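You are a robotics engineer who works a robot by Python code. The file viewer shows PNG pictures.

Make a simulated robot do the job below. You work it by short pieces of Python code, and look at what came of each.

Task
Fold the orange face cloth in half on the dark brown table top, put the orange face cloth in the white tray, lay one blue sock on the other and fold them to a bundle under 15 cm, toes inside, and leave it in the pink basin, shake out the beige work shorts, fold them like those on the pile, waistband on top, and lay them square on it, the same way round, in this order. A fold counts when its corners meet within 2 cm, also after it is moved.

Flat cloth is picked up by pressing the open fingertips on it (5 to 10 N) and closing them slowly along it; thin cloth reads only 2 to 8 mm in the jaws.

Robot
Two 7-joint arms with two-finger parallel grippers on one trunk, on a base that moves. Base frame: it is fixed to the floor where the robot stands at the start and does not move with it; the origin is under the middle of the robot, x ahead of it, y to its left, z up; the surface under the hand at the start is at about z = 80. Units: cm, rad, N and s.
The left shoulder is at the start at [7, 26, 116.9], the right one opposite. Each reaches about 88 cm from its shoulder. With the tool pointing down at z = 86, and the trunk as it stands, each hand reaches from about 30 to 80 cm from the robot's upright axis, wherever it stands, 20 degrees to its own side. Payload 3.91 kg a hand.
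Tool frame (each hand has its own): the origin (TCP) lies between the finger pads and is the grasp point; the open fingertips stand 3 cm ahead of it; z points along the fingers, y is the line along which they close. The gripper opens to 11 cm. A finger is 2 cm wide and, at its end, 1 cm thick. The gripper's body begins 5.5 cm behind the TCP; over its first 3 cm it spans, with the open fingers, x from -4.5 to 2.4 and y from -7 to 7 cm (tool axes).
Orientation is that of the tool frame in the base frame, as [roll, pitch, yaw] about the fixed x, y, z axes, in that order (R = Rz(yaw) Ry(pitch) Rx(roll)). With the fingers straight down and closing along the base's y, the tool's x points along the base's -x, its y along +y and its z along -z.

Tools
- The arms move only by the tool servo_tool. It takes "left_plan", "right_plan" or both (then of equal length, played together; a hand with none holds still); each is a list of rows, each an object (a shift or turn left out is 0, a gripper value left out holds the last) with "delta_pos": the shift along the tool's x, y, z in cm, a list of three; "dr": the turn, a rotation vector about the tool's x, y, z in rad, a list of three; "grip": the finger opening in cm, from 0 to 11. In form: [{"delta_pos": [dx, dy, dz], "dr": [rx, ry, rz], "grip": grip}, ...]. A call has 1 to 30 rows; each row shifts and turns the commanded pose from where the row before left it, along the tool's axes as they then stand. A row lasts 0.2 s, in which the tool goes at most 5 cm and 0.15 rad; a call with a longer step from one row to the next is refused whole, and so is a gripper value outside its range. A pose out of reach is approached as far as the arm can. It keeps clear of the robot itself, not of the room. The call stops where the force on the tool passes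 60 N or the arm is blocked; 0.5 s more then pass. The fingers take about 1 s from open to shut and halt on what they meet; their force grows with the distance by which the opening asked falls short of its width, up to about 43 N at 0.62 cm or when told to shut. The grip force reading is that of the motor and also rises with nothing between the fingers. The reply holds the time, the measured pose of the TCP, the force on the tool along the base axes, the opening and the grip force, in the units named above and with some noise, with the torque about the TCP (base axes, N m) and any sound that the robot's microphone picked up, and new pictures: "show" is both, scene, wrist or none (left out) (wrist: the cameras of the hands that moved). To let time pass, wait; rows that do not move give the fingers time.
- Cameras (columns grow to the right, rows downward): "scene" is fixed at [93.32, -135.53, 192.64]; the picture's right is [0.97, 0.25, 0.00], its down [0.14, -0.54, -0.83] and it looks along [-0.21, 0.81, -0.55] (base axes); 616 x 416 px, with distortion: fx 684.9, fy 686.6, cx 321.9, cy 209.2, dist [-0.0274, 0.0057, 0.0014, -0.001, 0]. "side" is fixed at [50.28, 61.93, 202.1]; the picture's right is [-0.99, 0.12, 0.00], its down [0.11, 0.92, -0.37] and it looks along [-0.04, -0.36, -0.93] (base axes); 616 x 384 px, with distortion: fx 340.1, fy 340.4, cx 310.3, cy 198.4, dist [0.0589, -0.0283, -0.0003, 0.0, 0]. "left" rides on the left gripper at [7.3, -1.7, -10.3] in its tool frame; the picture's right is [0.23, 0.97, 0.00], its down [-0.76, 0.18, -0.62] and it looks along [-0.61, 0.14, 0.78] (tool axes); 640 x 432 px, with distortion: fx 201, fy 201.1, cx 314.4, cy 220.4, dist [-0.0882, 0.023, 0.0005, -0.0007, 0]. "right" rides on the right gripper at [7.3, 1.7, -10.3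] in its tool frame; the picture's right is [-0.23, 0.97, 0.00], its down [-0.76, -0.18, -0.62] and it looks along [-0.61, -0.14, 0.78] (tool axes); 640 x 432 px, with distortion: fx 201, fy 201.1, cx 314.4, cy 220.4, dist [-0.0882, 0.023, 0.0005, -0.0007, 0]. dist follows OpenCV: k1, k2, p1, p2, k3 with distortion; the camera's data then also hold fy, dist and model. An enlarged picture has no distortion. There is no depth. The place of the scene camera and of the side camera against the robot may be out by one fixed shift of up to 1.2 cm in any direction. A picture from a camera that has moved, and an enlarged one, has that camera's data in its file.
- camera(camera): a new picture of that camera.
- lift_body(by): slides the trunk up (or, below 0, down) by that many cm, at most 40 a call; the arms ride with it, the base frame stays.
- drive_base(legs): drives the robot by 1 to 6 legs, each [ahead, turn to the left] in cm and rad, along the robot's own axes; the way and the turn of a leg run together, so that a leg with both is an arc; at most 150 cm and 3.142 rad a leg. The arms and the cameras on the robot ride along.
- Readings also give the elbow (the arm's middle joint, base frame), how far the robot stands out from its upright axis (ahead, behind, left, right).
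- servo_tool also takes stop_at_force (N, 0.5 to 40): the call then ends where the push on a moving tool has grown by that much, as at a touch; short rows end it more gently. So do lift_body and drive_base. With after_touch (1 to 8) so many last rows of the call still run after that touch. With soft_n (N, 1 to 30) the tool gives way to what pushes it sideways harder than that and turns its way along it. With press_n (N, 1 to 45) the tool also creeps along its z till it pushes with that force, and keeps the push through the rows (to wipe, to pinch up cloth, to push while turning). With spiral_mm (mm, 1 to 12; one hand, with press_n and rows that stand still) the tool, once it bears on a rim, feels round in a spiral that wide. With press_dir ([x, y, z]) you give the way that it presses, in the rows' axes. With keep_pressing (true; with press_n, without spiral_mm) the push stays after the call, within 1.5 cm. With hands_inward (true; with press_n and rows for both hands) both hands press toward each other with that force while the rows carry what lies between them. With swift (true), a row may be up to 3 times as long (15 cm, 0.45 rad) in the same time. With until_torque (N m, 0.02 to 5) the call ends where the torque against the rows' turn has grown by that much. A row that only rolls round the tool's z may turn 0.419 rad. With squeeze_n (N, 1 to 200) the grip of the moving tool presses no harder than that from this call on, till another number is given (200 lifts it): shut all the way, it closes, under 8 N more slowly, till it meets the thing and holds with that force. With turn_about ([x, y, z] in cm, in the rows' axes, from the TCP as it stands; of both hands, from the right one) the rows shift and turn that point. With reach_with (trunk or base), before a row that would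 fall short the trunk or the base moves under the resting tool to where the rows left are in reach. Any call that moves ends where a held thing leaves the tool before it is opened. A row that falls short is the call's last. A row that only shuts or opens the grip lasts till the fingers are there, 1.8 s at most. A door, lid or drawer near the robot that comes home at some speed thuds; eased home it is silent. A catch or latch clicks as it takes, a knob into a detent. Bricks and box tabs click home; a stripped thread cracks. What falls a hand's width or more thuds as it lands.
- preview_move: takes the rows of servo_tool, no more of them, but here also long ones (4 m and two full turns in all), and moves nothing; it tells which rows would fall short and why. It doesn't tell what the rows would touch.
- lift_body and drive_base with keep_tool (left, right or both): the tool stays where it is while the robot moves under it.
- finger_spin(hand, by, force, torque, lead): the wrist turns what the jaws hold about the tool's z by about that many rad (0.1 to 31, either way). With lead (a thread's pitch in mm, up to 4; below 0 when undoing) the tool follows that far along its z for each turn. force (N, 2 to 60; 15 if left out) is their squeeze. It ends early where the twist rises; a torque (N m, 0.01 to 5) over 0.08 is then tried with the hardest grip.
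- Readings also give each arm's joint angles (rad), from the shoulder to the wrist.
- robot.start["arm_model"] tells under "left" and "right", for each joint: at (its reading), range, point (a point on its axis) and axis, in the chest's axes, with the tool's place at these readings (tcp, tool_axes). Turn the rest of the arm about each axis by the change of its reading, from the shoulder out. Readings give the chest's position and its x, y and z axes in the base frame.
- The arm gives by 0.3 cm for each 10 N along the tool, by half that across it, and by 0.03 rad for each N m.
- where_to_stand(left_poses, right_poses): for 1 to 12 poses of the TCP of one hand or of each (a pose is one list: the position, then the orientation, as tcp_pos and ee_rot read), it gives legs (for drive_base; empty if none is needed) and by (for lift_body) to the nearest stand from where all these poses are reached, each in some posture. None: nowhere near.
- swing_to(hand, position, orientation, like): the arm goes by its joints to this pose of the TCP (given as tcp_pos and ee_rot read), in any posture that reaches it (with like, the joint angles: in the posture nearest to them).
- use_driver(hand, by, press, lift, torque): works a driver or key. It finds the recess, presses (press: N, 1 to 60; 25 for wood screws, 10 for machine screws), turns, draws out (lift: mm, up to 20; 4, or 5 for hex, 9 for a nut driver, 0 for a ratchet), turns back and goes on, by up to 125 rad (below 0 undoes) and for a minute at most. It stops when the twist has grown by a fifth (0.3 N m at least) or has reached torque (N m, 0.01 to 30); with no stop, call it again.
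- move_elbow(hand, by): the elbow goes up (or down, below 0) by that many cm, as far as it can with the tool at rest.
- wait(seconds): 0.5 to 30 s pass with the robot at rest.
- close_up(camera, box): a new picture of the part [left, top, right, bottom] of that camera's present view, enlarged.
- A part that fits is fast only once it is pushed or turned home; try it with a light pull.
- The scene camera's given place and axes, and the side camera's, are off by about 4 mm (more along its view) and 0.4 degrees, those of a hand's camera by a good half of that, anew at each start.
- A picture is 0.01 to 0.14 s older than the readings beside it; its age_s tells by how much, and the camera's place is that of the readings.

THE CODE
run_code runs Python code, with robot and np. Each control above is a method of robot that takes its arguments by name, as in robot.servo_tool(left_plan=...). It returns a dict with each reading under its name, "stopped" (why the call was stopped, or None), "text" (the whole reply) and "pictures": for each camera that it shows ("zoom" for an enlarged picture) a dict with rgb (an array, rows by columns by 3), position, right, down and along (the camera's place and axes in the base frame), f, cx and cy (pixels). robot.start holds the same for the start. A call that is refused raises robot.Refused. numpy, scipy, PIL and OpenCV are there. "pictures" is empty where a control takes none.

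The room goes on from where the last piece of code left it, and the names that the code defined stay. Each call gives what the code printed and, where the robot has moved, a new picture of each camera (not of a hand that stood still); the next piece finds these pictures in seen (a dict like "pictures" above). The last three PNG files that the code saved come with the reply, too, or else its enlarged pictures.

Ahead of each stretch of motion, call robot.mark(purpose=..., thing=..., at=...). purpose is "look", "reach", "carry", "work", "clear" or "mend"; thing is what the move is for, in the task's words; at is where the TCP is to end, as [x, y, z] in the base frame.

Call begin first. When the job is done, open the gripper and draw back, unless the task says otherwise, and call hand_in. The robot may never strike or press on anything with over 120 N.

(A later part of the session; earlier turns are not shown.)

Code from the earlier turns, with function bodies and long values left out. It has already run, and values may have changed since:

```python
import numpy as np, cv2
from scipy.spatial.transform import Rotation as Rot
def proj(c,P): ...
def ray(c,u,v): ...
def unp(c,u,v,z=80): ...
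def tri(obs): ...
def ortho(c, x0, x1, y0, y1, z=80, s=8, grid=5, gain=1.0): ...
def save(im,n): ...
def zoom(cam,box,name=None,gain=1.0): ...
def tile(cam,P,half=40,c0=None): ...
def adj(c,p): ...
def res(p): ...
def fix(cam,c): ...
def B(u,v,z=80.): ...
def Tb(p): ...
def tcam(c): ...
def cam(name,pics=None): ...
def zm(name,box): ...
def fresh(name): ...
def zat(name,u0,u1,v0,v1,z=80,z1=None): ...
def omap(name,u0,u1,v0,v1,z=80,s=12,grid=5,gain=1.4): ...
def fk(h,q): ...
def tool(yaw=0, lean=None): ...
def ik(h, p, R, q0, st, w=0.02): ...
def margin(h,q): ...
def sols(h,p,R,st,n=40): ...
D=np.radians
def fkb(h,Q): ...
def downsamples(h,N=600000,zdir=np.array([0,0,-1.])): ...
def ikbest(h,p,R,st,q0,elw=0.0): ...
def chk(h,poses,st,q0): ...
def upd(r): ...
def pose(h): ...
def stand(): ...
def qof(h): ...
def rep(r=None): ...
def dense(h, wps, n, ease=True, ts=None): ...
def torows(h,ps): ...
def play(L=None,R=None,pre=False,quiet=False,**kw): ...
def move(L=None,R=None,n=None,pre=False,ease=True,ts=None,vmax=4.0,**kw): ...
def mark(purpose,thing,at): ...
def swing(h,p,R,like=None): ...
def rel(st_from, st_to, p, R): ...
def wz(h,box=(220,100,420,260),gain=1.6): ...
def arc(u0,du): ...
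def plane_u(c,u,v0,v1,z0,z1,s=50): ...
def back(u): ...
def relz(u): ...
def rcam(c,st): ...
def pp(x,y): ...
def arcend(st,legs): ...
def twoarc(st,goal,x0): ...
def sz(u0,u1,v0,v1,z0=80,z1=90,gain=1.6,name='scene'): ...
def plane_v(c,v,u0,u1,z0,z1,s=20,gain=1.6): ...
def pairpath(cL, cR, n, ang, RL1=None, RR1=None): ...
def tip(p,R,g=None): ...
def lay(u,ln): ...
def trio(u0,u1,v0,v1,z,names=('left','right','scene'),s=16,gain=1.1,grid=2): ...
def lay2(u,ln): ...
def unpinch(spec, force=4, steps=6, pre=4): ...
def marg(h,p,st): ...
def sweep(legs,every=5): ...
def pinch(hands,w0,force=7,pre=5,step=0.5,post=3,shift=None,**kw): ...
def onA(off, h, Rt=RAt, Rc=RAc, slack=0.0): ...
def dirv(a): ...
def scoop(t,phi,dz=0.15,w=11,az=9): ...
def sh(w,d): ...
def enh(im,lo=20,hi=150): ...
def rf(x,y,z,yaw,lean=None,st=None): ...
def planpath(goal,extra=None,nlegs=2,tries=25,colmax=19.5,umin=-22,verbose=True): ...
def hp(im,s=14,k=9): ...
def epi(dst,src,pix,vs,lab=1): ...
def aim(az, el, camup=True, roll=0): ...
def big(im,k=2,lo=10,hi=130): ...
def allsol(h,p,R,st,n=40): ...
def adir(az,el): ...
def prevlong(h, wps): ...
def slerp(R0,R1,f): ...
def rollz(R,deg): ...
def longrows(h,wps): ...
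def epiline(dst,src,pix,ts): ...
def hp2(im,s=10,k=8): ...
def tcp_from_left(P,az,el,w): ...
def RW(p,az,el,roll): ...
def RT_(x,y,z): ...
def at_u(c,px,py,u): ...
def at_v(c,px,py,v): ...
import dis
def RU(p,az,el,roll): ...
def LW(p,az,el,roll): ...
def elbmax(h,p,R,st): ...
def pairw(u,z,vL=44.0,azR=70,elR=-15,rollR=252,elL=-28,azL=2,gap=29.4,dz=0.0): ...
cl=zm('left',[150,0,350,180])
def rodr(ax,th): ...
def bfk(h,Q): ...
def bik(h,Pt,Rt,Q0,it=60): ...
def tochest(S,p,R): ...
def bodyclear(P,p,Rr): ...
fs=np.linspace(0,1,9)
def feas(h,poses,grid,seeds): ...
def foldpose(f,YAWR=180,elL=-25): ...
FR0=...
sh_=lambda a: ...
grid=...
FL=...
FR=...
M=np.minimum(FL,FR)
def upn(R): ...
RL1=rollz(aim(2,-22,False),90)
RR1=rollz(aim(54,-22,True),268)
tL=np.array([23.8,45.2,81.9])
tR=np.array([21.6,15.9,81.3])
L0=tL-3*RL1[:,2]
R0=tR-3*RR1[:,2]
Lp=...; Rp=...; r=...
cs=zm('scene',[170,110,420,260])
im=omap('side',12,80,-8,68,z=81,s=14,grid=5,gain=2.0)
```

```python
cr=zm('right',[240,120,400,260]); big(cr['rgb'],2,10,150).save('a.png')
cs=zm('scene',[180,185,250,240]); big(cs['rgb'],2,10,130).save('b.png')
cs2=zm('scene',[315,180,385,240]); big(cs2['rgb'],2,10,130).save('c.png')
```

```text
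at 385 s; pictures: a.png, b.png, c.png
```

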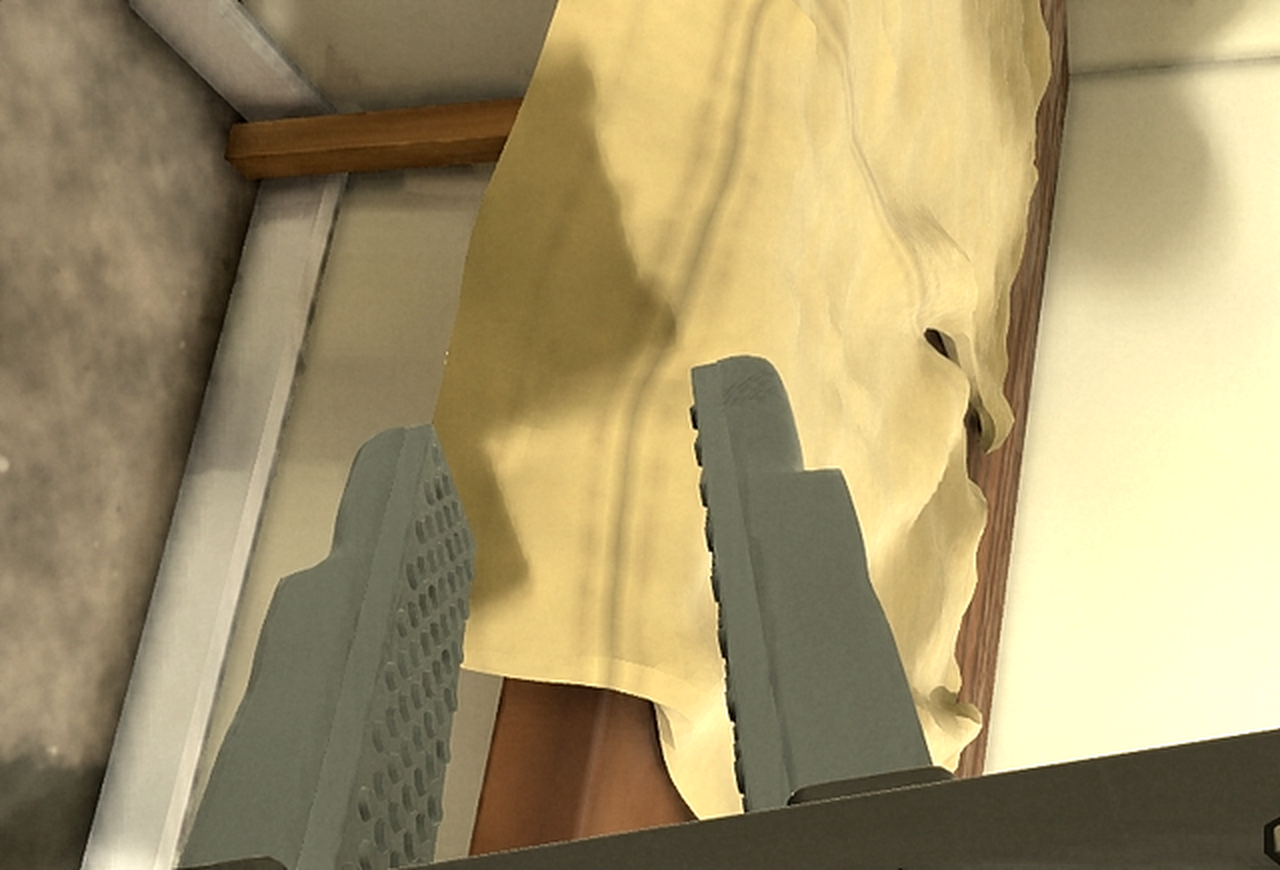

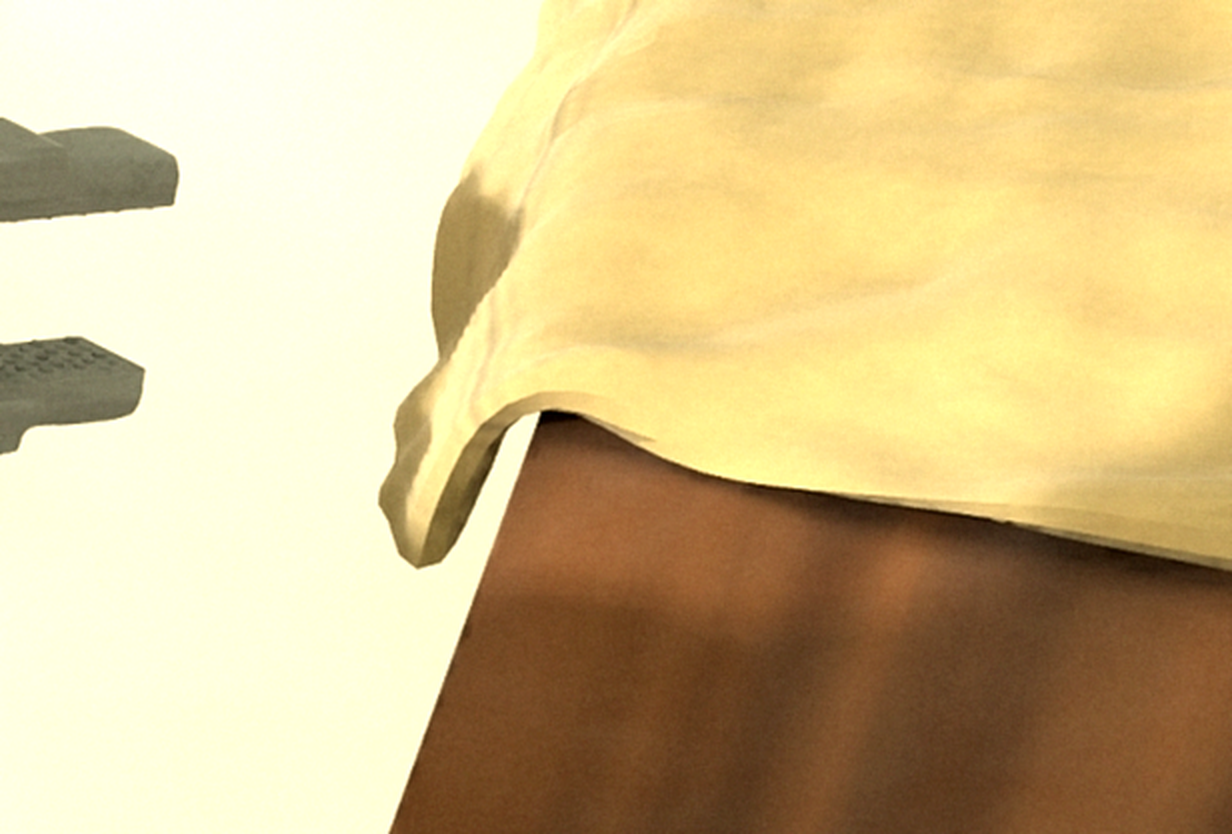

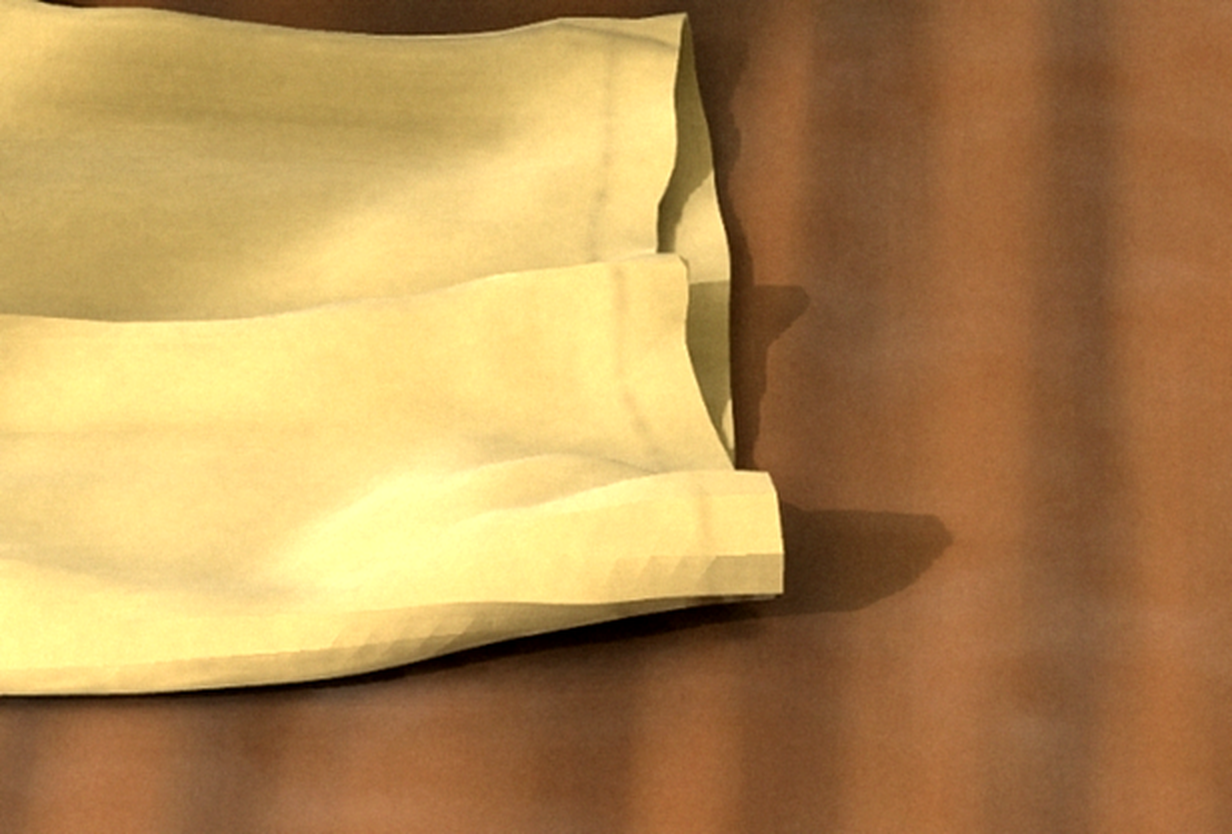

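```python
print(tri([(cs,425/2,566/2),(cr,462/2,667/2)]))
print(tri([(cs,487/2,410/2),(cr,610/2,665/2)]))
print('edge',unp(cs,540/2,412/2,80))
for px,py in [(435,420),(470,240),(555,5)]:
    print([tuple(at_u(cr,px,py,u).round(1)) for u in (18.5,19.5,20.5)])
print('table face', at_u(cr,502,680,22.4), at_u(cr,600,700,22.4), at_u(cr,470,850,22.4))
c3=zm('side',[245,185,335,260]); big(c3['rgb'],2,20,140).save('a.png')
grid=np.array([(-3.6,5,D(h_),z) for h_ in (45,55,65) for z in (122,127,132,137)])
ps=[(np.array([21.5,13,zt])-3*rollz(aim(0,el,True),-90)[:,2],rollz(aim(0,el,True),-90)) for el,zt in ((20,79),(10,78.5),(0,78),(-10,80))]
FL=feas('left',ps,grid,[[[0.5,0.6,-1.8,1.8,0.7,-0.5,-0.6],[0,0.3,-1.2,1.9,0.7,-0.2,-0.8],[-0.4,0.1,-0.6,1.5,0.7,0.6,-0.8]]]*4)
FL2=feas('left',[foldpose(f,elL=-15)[0] for f in fs],grid,[[[0.5,0.6,-1.8,1.8,0.7,-0.5,-0.6+3*f],[1.2,0.5,-1.9,2.0,-0.3,-0.8,0.5+2.4*f],[0,0.3,-1.2,1.9,0.7,-0.2,-0.8+3*f]] for f in fs])
FR=feas('right',[foldpose(f)[1] for f in fs],grid,[[[1.6,0.2,-1.7,1.2,-1,0.1,0.5],[1.6,0.2,-1.7,1.2,-1,0.1,1.5]] for f in fs])
for g,a,b,c in zip(grid,FL,FL2,FR): print(round(np.degrees(g[2])),g[3],a.round(2),b.round(2),c.round(2))
```

```text
(array([20.49, 10.55, 77.15]), [np.float64(0.11680574955196815), np.float64(0.1168057495519776)])
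(array([21.68, 11.33, 79.87]), [np.float64(0.2564990301933176), np.float64(0.2564990301932949)])
edge [22.74 11.59 80.  ]
[(np.float64(18.5), np.float64(14.6), np.float64(76.9)), (np.float64(19.5), np.float64(15.0), np.float64(76.2)), (np.float64(20.5), np.float64(15.4), np.float64(75.5))]
[(np.float64(18.5), np.float64(18.1), np.float64(76.7)), (np.float64(19.5), np.float64(18.8), np.float64(76.0)), (np.float64(20.5), np.float64(19.4), np.float64(75.3))]
[(np.float64(18.5), np.float64(23.0), np.float64(77.4)), (np.float64(19.5), np.float64(23.9), np.float64(76.8)), (np.float64(20.5), np.float64(24.8), np.float64(76.1))]
table face [22.4  10.76 77.09] [22.4  10.62 79.26] [22.4   7.39 77.16]
45 122.0 [0.54 0.6  0.63 0.61] [ 0.54  0.39  0.17 -1.   -1.    0.02  0.18  0.4   0.53] [ 0.37  0.33  0.29  0.3   0.31  0.32  0.21 -1.   -1.  ]
45 127.0 [0.45 0.53 0.59 0.63] [0.62 0.56 0.32 0.15 0.1  0.16 0.33 0.56 0.71] [ 0.46  0.41  0.33  0.32  0.33  0.34  0.13 -1.   -1.  ]
45 132.0 [0.32 0.43 0.52 0.59] [0.6  0.64 0.49 0.31 0.25 0.31 0.49 0.74 0.85] [ 0.55  0.5   0.38  0.35  0.35  0.36  0.01 -1.   -1.  ]
45 137.0 [-1.    0.29  0.4   0.53] [0.55 0.62 0.66 0.48 0.41 0.48 0.67 0.91 0.84] [ 0.64  0.62  0.46  0.38  0.37  0.38 -1.   -1.   -1.  ]
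55 122.0 [0.53 0.59 0.62 0.62] [ 0.57  0.43  0.23 -1.    0.06  0.12  0.29  0.5   0.64] [ 0.35  0.26  0.19  0.21  0.24  0.27  0.29 -1.   -1.  ]
55 127.0 [0.44 0.52 0.58 0.61] [0.6  0.59 0.38 0.22 0.18 0.25 0.43 0.65 0.79] [ 0.48  0.39  0.25  0.24  0.26  0.29  0.32 -1.   -1.  ]
55 132.0 [0.32 0.43 0.51 0.58] [0.58 0.62 0.54 0.37 0.33 0.39 0.58 0.83 0.85] [ 0.61  0.54  0.33  0.28  0.28  0.32  0.36 -1.   -1.  ]
55 137.0 [-1.    0.28  0.4   0.52] [0.54 0.6  0.7  0.54 0.48 0.56 0.76 0.91 0.85] [ 0.71  0.68  0.44  0.32  0.32  0.35  0.41 -1.   -1.  ]
65 122.0 [0.51 0.56 0.6  0.6 ] [0.58 0.47 0.29 0.18 0.16 0.23 0.4  0.62 0.75] [ 0.38  0.21 -1.    0.06  0.12  0.19  0.26  0.04 -1.  ]
65 127.0 [0.43 0.51 0.56 0.59] [0.58 0.6  0.43 0.3  0.28 0.35 0.53 0.77 0.82] [ 0.58  0.41  0.11  0.11  0.15  0.22  0.3  -1.   -1.  ]
65 132.0 [0.3  0.42 0.49 0.56] [0.56 0.6  0.59 0.45 0.41 0.49 0.68 0.83 0.79] [ 0.7   0.51  0.28  0.17  0.19  0.26  0.34 -1.   -1.  ]
65 137.0 [-1.    0.25  0.39  0.5 ] [0.51 0.57 0.65 0.6  0.56 0.64 0.82 0.77 0.71] [ 0.71  0.62  0.45  0.25  0.24  0.3   0.39 -1.   -1.  ]
at 385 s; pictures: a.png
```

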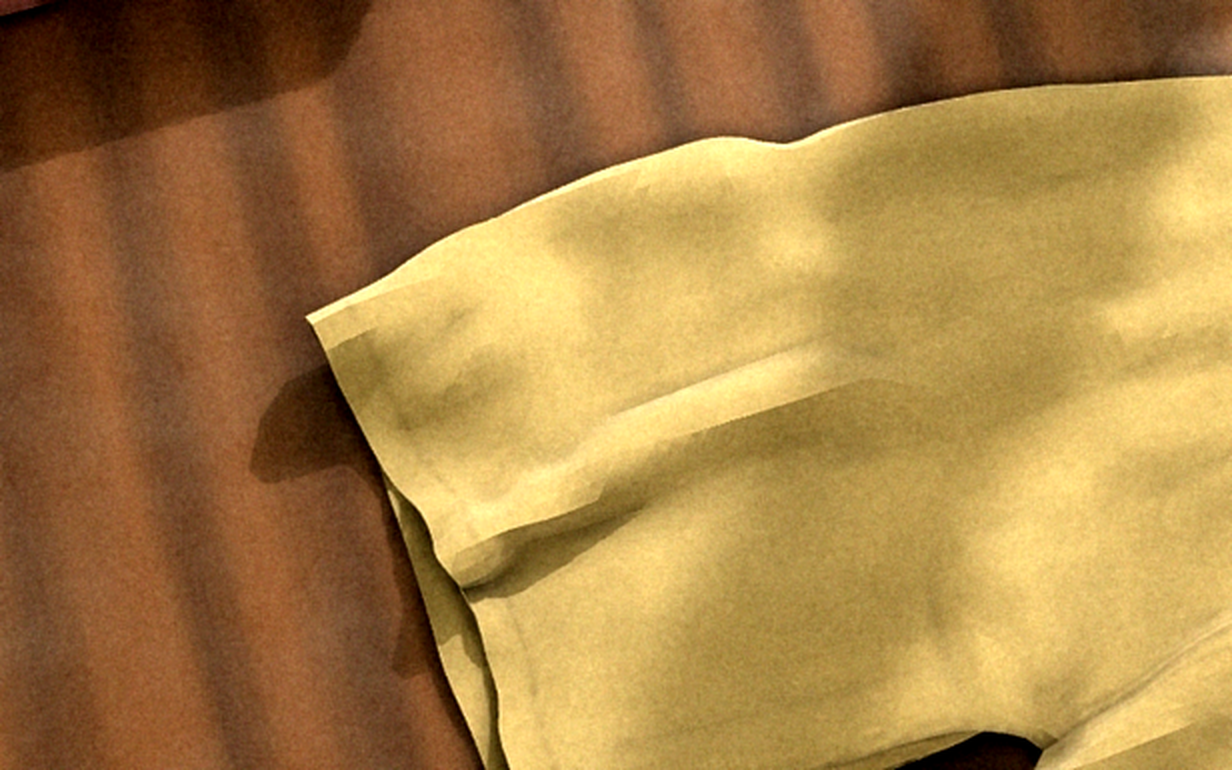

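```python
mark('reach','beige work shorts (right waist and hem corners)',(19,13,78))
r=upd(robot.drive_base(legs=[[0,D(37)]])); 
r=upd(robot.lift_body(by=-10)); rep(r)
st=stand(); pR,RR=pose('right'); pL,RL=pose('left')
def lowfinger(u,v,z,el,w,az=0,roll=-90):
    R_=rollz(aim(az,el,True),roll); return (np.array([u,v,z])+w/2*upn(R_)-3*R_[:,2],R_,w)
Lg=lowfinger(14.5,13,73.3,15,7)
Rg=tool(D(180),(0.12,0))
print(np.degrees(Rot.from_matrix(RR.T@Rg).as_rotvec()))
Rp=[((14,13,92),slerp(RR,Rg,0.3),5),((38,6,101),slerp(RR,Rg,0.7),6),((61,8.5,96),Rg,7)]
Lp=[((1,42,76),slerp(RL,Lg[1],0.3),4),((7,25,77),slerp(RL,Lg[1],0.7),6),Lg]
r=move(L=Lp,R=Rp,n=30,pre=True)
```

```text
right hand out of reach, approached as far as the arm can: row 1 (row 1: the arm would meet the robot's body; short by 6.2 cm and 0.0 rad)
L [-15.63  46.16  80.47] z [ 0.72  0.59 -0.37] yaw -51 open 3.19 gf 0.1 F [ 0.17 -0.74  1.  ] q [ 0.09  0.81 -1.81  1.46  1.24 -0.05 -0.68] el [-42.66  39.52 110.5 ]
R [ 6.1  19.17 79.64] z [-0.01  0.93 -0.38] yaw 6 open 3.15 gf 0.1 F [0.74 0.17 0.6 ] q [-0.24  0.29 -1.53  1.42  0.97  0.05  1.77] el [ 24.22 -14.11 102.5 ]
stand -3.5 4.9 58.0 z 138.7 t 388.9
[ -7.76 -99.69 147.84]
left hand would fall short: row 28, 29, 30 (row 28: the arm would meet the robot's body; short by 0.6 cm and 0.017 rad; the last pose is in reach with the trunk moved by -5.0 cm; with reach_with the robot looks for a place from which the rows are in reach)
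right hand would fall short: row 1, 2, 3, 4, 5, 6, 7, 8, 9, 10, 11, 12, 13, 14, 15, 16, 17, 18, 19, 20, 21, 22, 23, 24, 25, 26, 27, 28, 29, 30 (row 1: the arm would meet the robot's body; short by 0.6 cm and 0.035 rad; another posture of the arm reaches the last pose; with reach_with the robot looks for a place from which the rows are in reach)
{'left_plan': (np.float64(2.16), np.float64(0.038), 30), 'right_plan': (np.float64(3.12), np.float64(0.111), 30)}
at 389 s; pictures: scene, right, left, side
```

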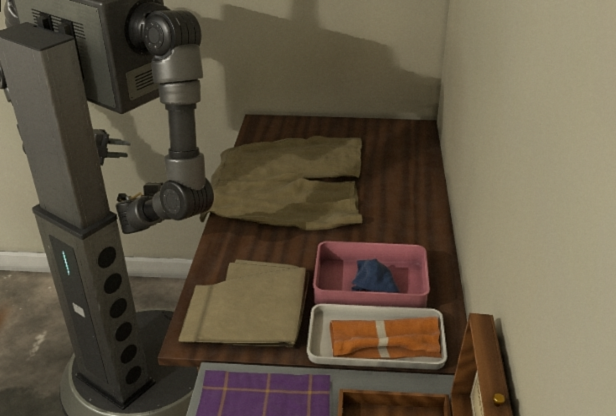

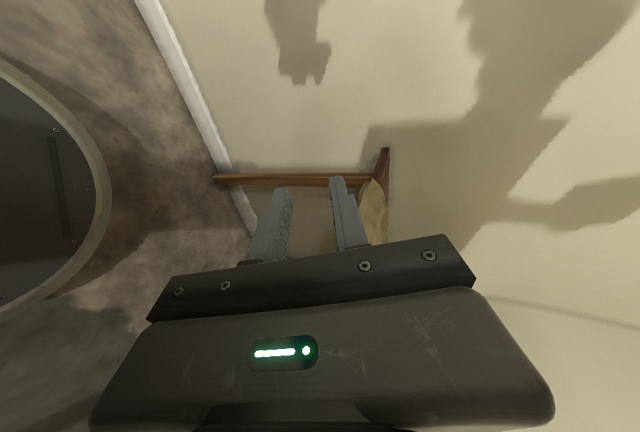

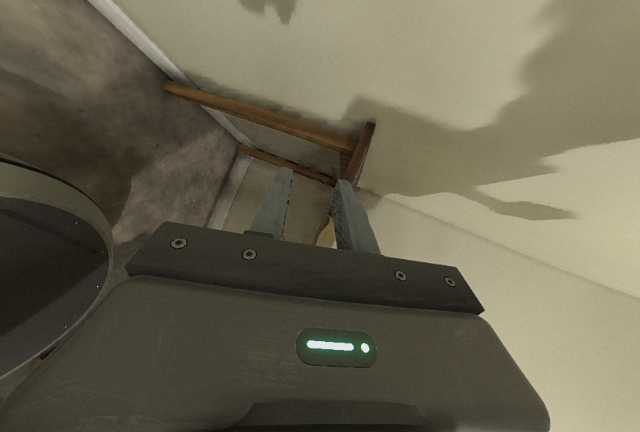

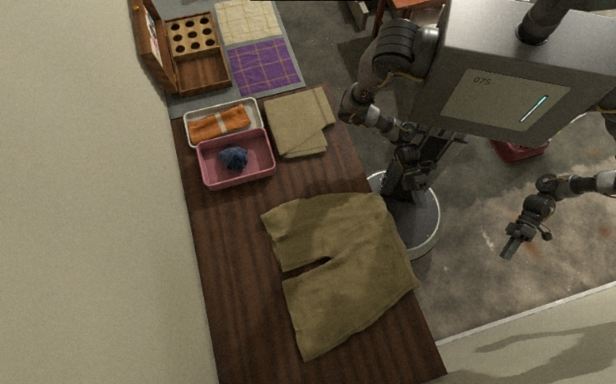

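```python
Rp=[RU((11,27,87),88,-25,260),RU((25,23,99),62,-45,188),RU((45,13,101),30,-67,92),RU((61,8.5,96),0,-83,0)]
Rp=[(a,b,g) for (a,b,_),g in zip(Rp,(3.2,4,6,7))]
for ut,vt,el in [(17.3,13,15),(17.3,13,8),(18,13,5)]:
    Lg=lowfinger(ut,vt,73.6,el,7)
    Lp=[((-10,44,80),slerp(RL,Lg[1],0.12),3.2),((2,37,79),slerp(RL,Lg[1],0.45),4.5),((11,25,77.5),slerp(RL,Lg[1],0.8),6),Lg]
    r=move(L=Lp,R=Rp,n=30,pre=True,ts=[0.2,0.47,0.74,1])
```

```text
Traceback (most recent call last):
  File "code147", line 6, in <module>
    r=move(L=Lp,R=Rp,n=30,pre=True,ts=[0.2,0.47,0.74,1])
  File "code13", line 62, in move
    return play(dense('left',L,n,ease,ts) if L else None,dense('right',R,n,ease,ts) if R else None,pre,**kw)
  File "code13", line 51, in play
    r=robot.preview_move(**a); print(r['text']);
Refused: the rows must be a list of 1 to 30 entries
at 389 s; pictures: none, as the robot has not moved
```

```python
for ut,vt,el in [(17.3,13,15),(17.3,13,8),(18,13,5)]:
    Lg=lowfinger(ut,vt,73.6,el,7)
    Lp=[((-10,44,80),slerp(RL,Lg[1],0.12),3.2),((2,37,79),slerp(RL,Lg[1],0.45),4.5),((11,25,77.5),slerp(RL,Lg[1],0.8),6),Lg]
    r=robot.preview_move(left_plan=longrows('left',[w[:2] for w in Lp]),right_plan=longrows('right',[w[:2] for w in Rp])); print(ut,el,r['text'])
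print([np.degrees(np.linalg.norm(x['dr'])).round() for x in longrows('right',[w[:2] for w in Rp])])
```

```text
17.3 15 left hand would fall short: row 4 (row 4: the arm would meet the robot's body; short by 4.1 cm and 0.07 rad; the last pose is in reach with the trunk moved by -5.0 cm; with reach_with the robot looks for a place from which the rows are in reach)
right hand would fall short: row 3, 4 (row 3: the arm would meet the robot's body; short by 21.6 cm and 1.222 rad; another posture of the arm reaches the last pose; with reach_with the robot looks for a place from which the rows are in reach)
17.3 8 right hand would fall short: row 3, 4 (row 3: the arm would meet the robot's body; short by 21.6 cm and 1.222 rad; another posture of the arm reaches the last pose; with reach_with the robot looks for a place from which the rows are in reach)
18 5 right hand would fall short: row 3, 4 (row 3: the arm would meet the robot's body; short by 21.6 cm and 1.222 rad; another posture of the arm reaches the last pose; with reach_with the robot looks for a place from which the rows are in reach)
[np.float64(8.0), np.float64(63.0), np.float64(74.0), np.float64(65.0)]
at 389 s; pictures: scene, side
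```

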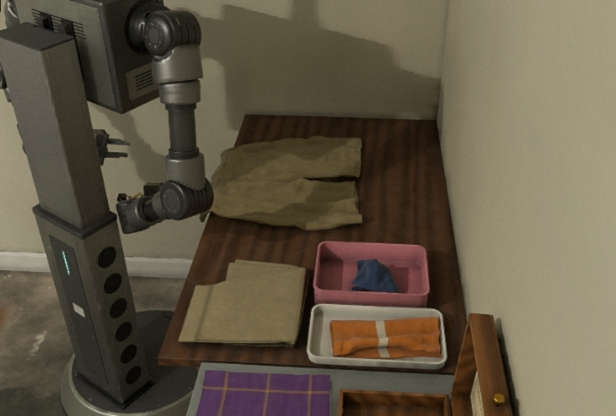

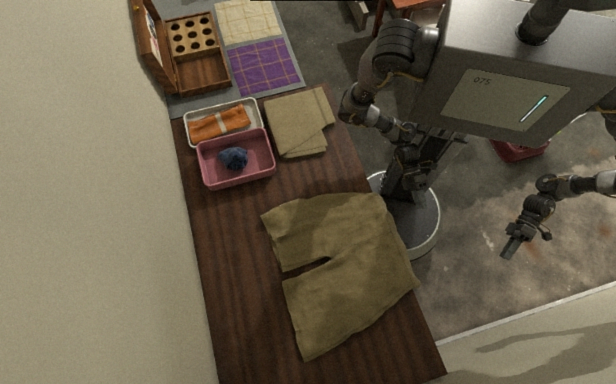

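```python
Rfin=tool(D(180),(0.12,0))
cands={'a':[RU((12,27,88),92,-28,258),RU((26,23,99),95,-48,212),RU((45,14,101),92,-72,150),((61,8.5,96),Rfin,None)],
'b':[RU((12,27,88),92,-28,258),RU((30,25,100),100,-40,210),RU((50,17,103),100,-62,150),((61,8.5,96),Rfin,None)],
'c':[RU((12,27,88),92,-28,258),RU((28,20,97),100,-50,225),RU((46,12,99),100,-75,165),((61,8.5,96),Rfin,None)]}
for k,W in cands.items():
    r=robot.preview_move(right_plan=longrows('right',[w[:2] for w in W])); print(k,r['text'],[np.degrees(np.linalg.norm(x['dr'])).round() for x in longrows('right',[w[:2] for w in W])])
    q=qof('right')
    for w in W:
        q,e,el_=ikbest('right',np.array(w[0],float),w[1],st,q); print('   ',q,round(e,2),el_.round(0))
```

```text
a every row is in reach [np.float64(12.0), np.float64(52.0), np.float64(64.0), np.float64(62.0)]
    [-0.17  0.38 -1.32  1.9   0.74 -0.38  1.37] 0.0 [ 29. -14. 103.]
    [ 0.05  0.83 -1.05  2.47  0.03 -1.12  1.21] 0.0 [ 46. -14. 111.]
    [ 1.27  1.33 -1.84  2.38 -0.87 -0.55  1.27] 0.0 [ 59. -12. 134.]
    [ 1.39  1.3  -1.99  1.87 -1.01 -0.33 -0.04] 0.0 [ 59. -11. 135.]
b every row is in reach [np.float64(12.0), np.float64(54.0), np.float64(64.0), np.float64(59.0)]
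    [-0.17  0.38 -1.32  1.9   0.74 -0.38  1.37] 0.0 [ 29. -14. 103.]
    [ 0.25  1.01 -1.2   2.4   0.05 -0.8   1.29] 0.0 [ 52. -13. 117.]
    [ 0.65  1.43 -1.07  2.22 -0.79 -0.29  0.86] 0.0 [ 57. -17. 133.]
    [ 1.36  1.3  -1.95  1.87 -1.02 -0.33 -0.04] 0.0 [ 59. -11. 135.]
c every row is in reach [np.float64(12.0), np.float64(44.0), np.float64(65.0), np.float64(68.0)]
    [-0.17  0.38 -1.32  1.9   0.74 -0.38  1.37] 0.0 [ 29. -14. 103.]
    [ 0.18  1.01 -1.25  2.44  0.03 -0.95  1.53] 0.0 [ 51. -15. 117.]
    [ 1.06  1.36 -1.65  2.31 -0.9  -0.47  1.31] 0.0 [ 58. -14. 133.]
    [ 1.38  1.3  -1.98  1.87 -1.01 -0.33 -0.04] 0.0 [ 59. -11. 135.]
at 389 s; pictures: scene, side
```

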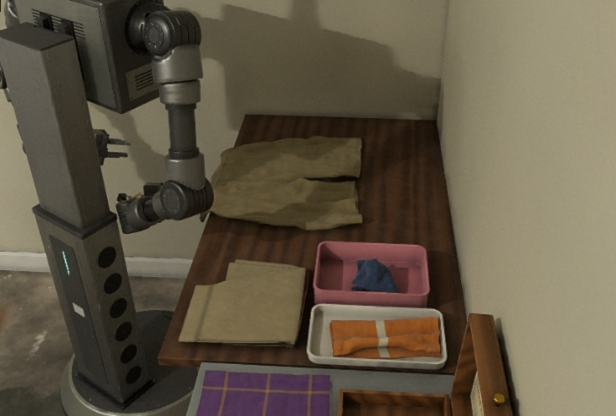

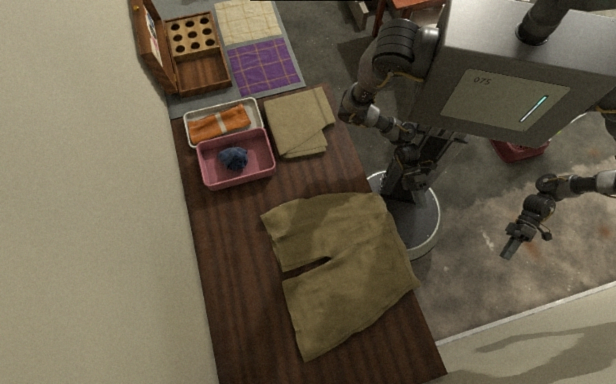

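```python
Rp=[(a,b,g) for (a,b,_),g in zip(cands['b'],(3.2,4,6,7))]
Rp[-1]=((62,8.5,94),Rfin,7)
Lg=lowfinger(17.4,13.0,73.8,8,7)
Lp=[((-11,44,80),slerp(RL,Lg[1],0.1),3.2),((1,37,79),slerp(RL,Lg[1],0.42),4.5),((10.5,25,77.5),slerp(RL,Lg[1],0.8),6),Lg]
ts=[0.12,0.41,0.72,1]
print(len(dense('right',Rp,30,True,ts)),len(dense('right',Rp,30,False,ts)))
es=len(dense('right',Rp,30,True,ts))<=30
r=move(L=Lp,R=Rp,n=30,ts=ts,ease=es,pre=True)
if 'every row' in r['text']:
    mark('reach','beige work shorts (right waist and hem corners)',(62,8.5,94))
    r=move(L=Lp,R=Rp,n=30,ts=ts,ease=es)
cl=zm('left',[200,60,440,260]); big(cl['rgb'],2,5,130).save('a.png')
cr=zm('right',[180,40,460,260]); big(cr['rgb'],2,10,190).save('b.png')
cs=zm('scene',[150,175,250,250]); big(cs['rgb'],2,10,130).save('c.png')
```

```text
30 30
Traceback (most recent call last):
  File "code150", line 8, in <module>
    r=move(L=Lp,R=Rp,n=30,ts=ts,ease=es,pre=True)
  File "code13", line 62, in move
    return play(dense('left',L,n,ease,ts) if L else None,dense('right',R,n,ease,ts) if R else None,pre,**kw)
  File "code13", line 51, in play
    r=robot.preview_move(**a); print(r['text']);
Refused: the rows must be a list of 1 to 30 entries
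at 389 s; pictures: none, as the robot has not moved
```

```python
dl=dense('left',Lp,30,True,ts); dr_=dense('right',Rp,30,True,ts)
print(len(dl),len(dr_),len(torows('left',dl)),len(torows('right',dr_)))
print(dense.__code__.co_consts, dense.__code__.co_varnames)
dis.dis(torows)
```

```text
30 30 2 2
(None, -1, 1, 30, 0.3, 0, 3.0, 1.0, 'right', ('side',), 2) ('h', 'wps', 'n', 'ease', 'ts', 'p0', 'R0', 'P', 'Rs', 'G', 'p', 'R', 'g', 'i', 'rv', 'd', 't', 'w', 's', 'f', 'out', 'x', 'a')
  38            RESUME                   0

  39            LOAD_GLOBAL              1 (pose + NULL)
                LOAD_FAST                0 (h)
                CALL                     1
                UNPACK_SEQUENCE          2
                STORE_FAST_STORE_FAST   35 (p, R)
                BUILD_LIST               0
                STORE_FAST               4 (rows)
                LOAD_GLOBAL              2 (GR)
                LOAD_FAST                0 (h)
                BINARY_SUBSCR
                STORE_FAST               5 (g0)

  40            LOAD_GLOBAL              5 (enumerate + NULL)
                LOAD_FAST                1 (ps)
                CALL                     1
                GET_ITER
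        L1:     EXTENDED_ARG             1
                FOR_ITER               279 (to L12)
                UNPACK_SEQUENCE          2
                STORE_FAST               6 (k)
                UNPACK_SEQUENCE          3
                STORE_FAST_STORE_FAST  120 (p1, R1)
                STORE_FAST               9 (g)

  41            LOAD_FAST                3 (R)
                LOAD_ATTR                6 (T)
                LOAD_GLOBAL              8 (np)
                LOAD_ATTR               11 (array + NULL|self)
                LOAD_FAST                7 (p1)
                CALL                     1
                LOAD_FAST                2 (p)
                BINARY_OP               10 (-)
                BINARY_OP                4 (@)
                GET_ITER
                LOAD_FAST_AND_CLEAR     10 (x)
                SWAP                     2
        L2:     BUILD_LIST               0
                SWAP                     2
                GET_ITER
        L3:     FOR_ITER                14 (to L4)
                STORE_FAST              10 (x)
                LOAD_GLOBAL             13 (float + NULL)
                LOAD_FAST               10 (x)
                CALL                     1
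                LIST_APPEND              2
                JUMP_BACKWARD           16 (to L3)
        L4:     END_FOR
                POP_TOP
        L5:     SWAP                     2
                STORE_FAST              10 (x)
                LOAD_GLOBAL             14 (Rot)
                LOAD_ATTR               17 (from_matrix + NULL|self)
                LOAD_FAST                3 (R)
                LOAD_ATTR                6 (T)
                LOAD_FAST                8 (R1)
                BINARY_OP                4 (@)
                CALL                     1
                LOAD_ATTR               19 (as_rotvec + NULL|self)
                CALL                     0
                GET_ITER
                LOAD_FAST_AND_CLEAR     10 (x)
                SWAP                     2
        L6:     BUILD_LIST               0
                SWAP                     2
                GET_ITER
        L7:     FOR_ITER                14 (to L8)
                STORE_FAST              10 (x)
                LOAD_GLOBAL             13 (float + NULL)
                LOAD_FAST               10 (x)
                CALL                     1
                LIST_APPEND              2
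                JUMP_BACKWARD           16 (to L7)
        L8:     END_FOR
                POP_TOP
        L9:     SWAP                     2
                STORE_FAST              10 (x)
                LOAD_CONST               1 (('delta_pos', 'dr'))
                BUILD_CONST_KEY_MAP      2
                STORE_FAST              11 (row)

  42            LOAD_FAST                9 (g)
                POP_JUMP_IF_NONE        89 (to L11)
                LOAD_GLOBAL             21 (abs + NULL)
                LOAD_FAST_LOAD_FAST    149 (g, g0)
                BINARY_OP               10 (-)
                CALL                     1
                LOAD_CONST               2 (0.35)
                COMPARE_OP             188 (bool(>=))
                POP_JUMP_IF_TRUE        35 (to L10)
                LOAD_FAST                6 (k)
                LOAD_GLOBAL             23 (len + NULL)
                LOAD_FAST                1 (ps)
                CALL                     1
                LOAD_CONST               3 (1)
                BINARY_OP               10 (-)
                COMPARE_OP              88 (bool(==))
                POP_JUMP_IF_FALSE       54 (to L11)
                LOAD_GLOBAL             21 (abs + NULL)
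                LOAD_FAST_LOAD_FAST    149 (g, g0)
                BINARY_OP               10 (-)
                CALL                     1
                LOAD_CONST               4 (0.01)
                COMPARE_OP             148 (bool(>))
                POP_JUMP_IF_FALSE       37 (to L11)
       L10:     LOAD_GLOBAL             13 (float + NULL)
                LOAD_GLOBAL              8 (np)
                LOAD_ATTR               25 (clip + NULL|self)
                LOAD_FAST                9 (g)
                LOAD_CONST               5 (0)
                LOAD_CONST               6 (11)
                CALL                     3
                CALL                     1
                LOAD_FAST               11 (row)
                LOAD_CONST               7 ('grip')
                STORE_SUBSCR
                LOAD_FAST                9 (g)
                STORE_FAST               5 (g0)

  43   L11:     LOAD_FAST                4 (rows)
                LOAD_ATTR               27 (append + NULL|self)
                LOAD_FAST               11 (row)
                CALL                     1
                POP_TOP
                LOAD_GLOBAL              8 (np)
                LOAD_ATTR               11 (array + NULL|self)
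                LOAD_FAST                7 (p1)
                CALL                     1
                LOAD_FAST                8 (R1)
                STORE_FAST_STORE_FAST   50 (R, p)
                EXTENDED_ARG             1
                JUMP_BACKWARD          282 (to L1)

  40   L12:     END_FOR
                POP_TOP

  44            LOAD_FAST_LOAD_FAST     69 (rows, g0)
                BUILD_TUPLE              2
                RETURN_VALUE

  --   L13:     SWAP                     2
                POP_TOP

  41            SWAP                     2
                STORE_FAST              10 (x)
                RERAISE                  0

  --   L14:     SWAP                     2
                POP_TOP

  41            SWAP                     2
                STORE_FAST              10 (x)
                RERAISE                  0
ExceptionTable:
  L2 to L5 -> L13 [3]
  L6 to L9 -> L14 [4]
at 389 s; pictures: none, as the robot has not moved
```

```python
rl=torows('left',dl)[0]; rr=torows('right',dr_)[0]
print(len(rl),len(rr),max(np.linalg.norm(x['delta_pos']) for x in rr),max(np.linalg.norm(x['dr']) for x in rr),max(np.linalg.norm(x['delta_pos']) for x in rl))
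for kw in ({'left_plan':rl},{'right_plan':rr},{'left_plan':rl,'right_plan':rr}):
    try: print(robot.preview_move(**kw)['text'])
    except Exception as e_: print('ERR',e_)
dis.dis(move)
```

```text
T                2 (n)
                COPY                     1
                TO_BOOL
                POP_JUMP_IF_TRUE         2 (to L1)
                POP_TOP
                LOAD_CONST               2 (0)
        L1:     BUILD_LIST               1
                LOAD_CONST               3 ('left')
                LOAD_FAST                0 (L)
                BUILD_TUPLE              2
                LOAD_CONST               4 ('right')
                LOAD_FAST                1 (R)
                BUILD_TUPLE              2
                BUILD_TUPLE              2
                GET_ITER
                LOAD_FAST_AND_CLEAR      9 (h)
                LOAD_FAST_AND_CLEAR     10 (w)
                SWAP                     3
        L2:     BUILD_LIST               0
                SWAP                     2
                GET_ITER
        L3:     FOR_ITER                22 (to L6)
                UNPACK_SEQUENCE          2
                STORE_FAST_STORE_FAST  154 (h, w)
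                LOAD_FAST               10 (w)
                TO_BOOL
        L4:     POP_JUMP_IF_TRUE         2 (to L5)
                JUMP_BACKWARD           14 (to L3)
        L5:     LOAD_FAST                8 (need)
                PUSH_NULL
                LOAD_FAST_LOAD_FAST    154 (h, w)
                CALL                     2
                LIST_APPEND              2
                JUMP_BACKWARD           24 (to L3)
        L6:     END_FOR
                POP_TOP
        L7:     SWAP                     3
                STORE_FAST              10 (w)
                STORE_FAST               9 (h)
                BINARY_OP                0 (+)
                CALL                     1
                STORE_FAST               2 (n)

  62            LOAD_GLOBAL              3 (play + NULL)
                LOAD_FAST                0 (L)
                TO_BOOL
                POP_JUMP_IF_FALSE       14 (to L8)
                LOAD_GLOBAL              5 (dense + NULL)
                LOAD_CONST               3 ('left')
                LOAD_FAST_LOAD_FAST      2 (L, n)
                LOAD_DEREF               4 (ease)
                LOAD_DEREF               5 (ts)
                CALL                     5
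                JUMP_FORWARD             1 (to L9)
        L8:     LOAD_CONST               0 (None)
        L9:     LOAD_FAST                1 (R)
                TO_BOOL
                POP_JUMP_IF_FALSE       14 (to L10)
                LOAD_GLOBAL              5 (dense + NULL)
                LOAD_CONST               4 ('right')
                LOAD_FAST_LOAD_FAST     18 (R, n)
                LOAD_DEREF               4 (ease)
                LOAD_DEREF               5 (ts)
                CALL                     5
                JUMP_FORWARD             1 (to L11)
       L10:     LOAD_CONST               0 (None)
       L11:     LOAD_FAST                3 (pre)
                BUILD_TUPLE              3
                BUILD_MAP                0
                LOAD_FAST                7 (kw)
                DICT_MERGE               1
                CALL_FUNCTION_EX         1
                RETURN_VALUE

  --   L12:     SWAP                     2
                POP_TOP

  61            SWAP                     3
                STORE_FAST              10 (w)
                STORE_FAST               9 (h)
                RERAISE                  0
ExceptionTable:
  L2 to L4 -> L12 [6]
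  L5 to L7 -> L12 [6]

Disassembly of <code object need at 0x7f94a2b47230, file "code13", line 57>:
  --           COPY_FREE_VARS           3

  57           RESUME                   0

  58           LOAD_GLOBAL              1 (range + NULL)
               LOAD_CONST               1 (2)
               LOAD_CONST               2 (200)
               CALL                     2
               GET_ITER
       L1:     FOR_ITER                79 (to L4)
               STORE_FAST               2 (m)

  59           LOAD_GLOBAL              3 (torows + NULL)
               LOAD_FAST                0 (h)
               LOAD_GLOBAL              5 (dense + NULL)
               LOAD_FAST_LOAD_FAST      1 (h, w)
               LOAD_FAST                2 (m)
               LOAD_DEREF               5 (ease)
               LOAD_DEREF               6 (ts)
               CALL                     5
               CALL                     2
               UNPACK_SEQUENCE          2
               STORE_FAST_STORE_FAST   52 (rows, _)

  60           LOAD_GLOBAL              7 (max + NULL)
               LOAD_CONST               3 (<code object <genexpr> at 0x7f94a2ab2c20, file "code13", line 60>)
               MAKE_FUNCTION
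               LOAD_FAST                3 (rows)
               GET_ITER
               CALL                     0
               CALL                     1
               LOAD_DEREF               7 (vmax)
               COMPARE_OP              58 (bool(<=))
               POP_JUMP_IF_TRUE         2 (to L2)
               JUMP_BACKWARD           53 (to L1)
       L2:     LOAD_GLOBAL              7 (max + NULL)
               LOAD_CONST               4 (<code object <genexpr> at 0x7f94a2ab2d50, file "code13", line 60>)
               MAKE_FUNCTION
               LOAD_FAST                3 (rows)
               GET_ITER
               CALL                     0
               CALL                     1
               LOAD_CONST               5 (0.145)
               COMPARE_OP              58 (bool(<=))
               POP_JUMP_IF_TRUE         2 (to L3)
               JUMP_BACKWARD           77 (to L1)
       L3:     LOAD_FAST                2 (m)
               SWAP                     2
               POP_TOP
               RETURN_VALUE

  58   L4:     END_FOR
               POP_TOP
               RETURN_CONST             0 (None)

Disassembly of <code object <genexpr> at 0x7f94a2ab2c20, file "code13", line 60>:
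  60           RETURN_GENERATOR
               POP_TOP
       L1:     RESUME                   0
               LOAD_FAST                0 (.0)
               GET_ITER
       L2:     FOR_ITER                39 (to L3)
               STORE_FAST               1 (x)
               LOAD_GLOBAL              0 (np)
               LOAD_ATTR                2 (linalg)
               LOAD_ATTR                5 (norm + NULL|self)
               LOAD_FAST                1 (x)
               LOAD_CONST               0 ('delta_pos')
               BINARY_SUBSCR
               CALL                     1
               YIELD_VALUE              0
               RESUME                   5
               POP_TOP
               JUMP_BACKWARD           41 (to L2)
       L3:     END_FOR
               POP_TOP
               RETURN_CONST             1 (None)

  --   L4:     CALL_INTRINSIC_1         3 (INTRINSIC_STOPITERATION_ERROR)
               RERAISE                  1
ExceptionTable:
  L1 to L4 -> L4 [0] lasti

Disassembly of <code object <genexpr> at 0x7f94a2ab2d50, file "code13", line 60>:
  60           RETURN_GENERATOR
               POP_TOP
       L1:     RESUME                   0
               LOAD_FAST                0 (.0)
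               GET_ITER
       L2:     FOR_ITER                39 (to L3)
               STORE_FAST               1 (x)
               LOAD_GLOBAL              0 (np)
               LOAD_ATTR                2 (linalg)
               LOAD_ATTR                5 (norm + NULL|self)
               LOAD_FAST                1 (x)
               LOAD_CONST               0 ('dr')
               BINARY_SUBSCR
               CALL                     1
               YIELD_VALUE              0
               RESUME                   5
               POP_TOP
               JUMP_BACKWARD           41 (to L2)
       L3:     END_FOR
               POP_TOP
               RETURN_CONST             1 (None)

  --   L4:     CALL_INTRINSIC_1         3 (INTRINSIC_STOPITERATION_ERROR)
               RERAISE                  1
ExceptionTable:
  L1 to L4 -> L4 [0] lasti
at 389 s; pictures: scene, side
```

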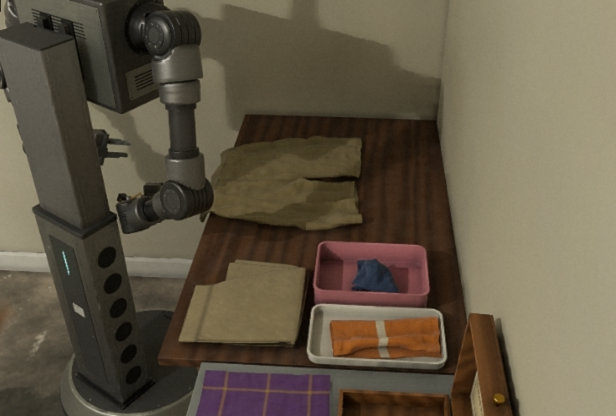

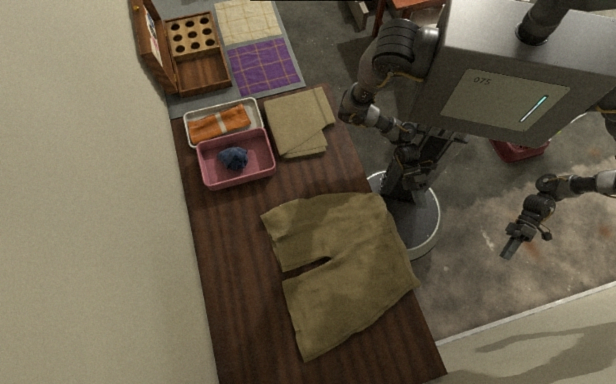

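```python
ts=[0.11,0.39,0.71,1]
r=move(L=Lp,R=Rp,n=30,ts=ts,ease=False,vmax=4.9,pre=True)
if 'every row' in r['text']:
    mark('reach','beige work shorts (right waist and hem corners)',(62,8.5,94))
    r=move(L=Lp,R=Rp,n=30,ts=ts,ease=False,vmax=4.9)
cl=zm('left',[200,60,440,260]); big(cl['rgb'],2,5,130).save('a.png')
cr=zm('right',[180,40,460,260]); big(cr['rgb'],2,10,190).save('b.png')
cs=zm('scene',[150,175,250,250]); big(cs['rgb'],2,10,130).save('c.png')
```

```text
every row is in reach
{'left_plan': (np.float64(1.71), np.float64(0.034), 30), 'right_plan': (np.float64(4.62), np.float64(0.119), 30)}
left joints allow a turn about the tool's z of: [0.175, -1.92] | right joints allow a turn about the tool's z of: [3.142, -2.793]
L [13.99 12.92 76.86] z [0.99 0.   0.14] yaw 88 open 7.09 gf 0.0 F [-0.37 -1.46  1.  ] q [-0.14 -0.1  -1.17  0.54  0.3   1.14 -1.48] el [-18.5  17.5 101.5]
R [61.99  8.47 93.93] z [ 0.12 -0.   -0.99] yaw -180 open 6.96 gf 0.2 F [-0.01 -0.61 -0.7 ] q [ 1.08  1.3  -1.65  1.78 -1.04 -0.35 -0.13] el [ 58.53 -11.77 132.3 ]
stand -3.5 4.9 58.0 z 138.7 t 397.5
at 398 s; pictures: scene, right, left, side, a.png, b.png, c.png
```

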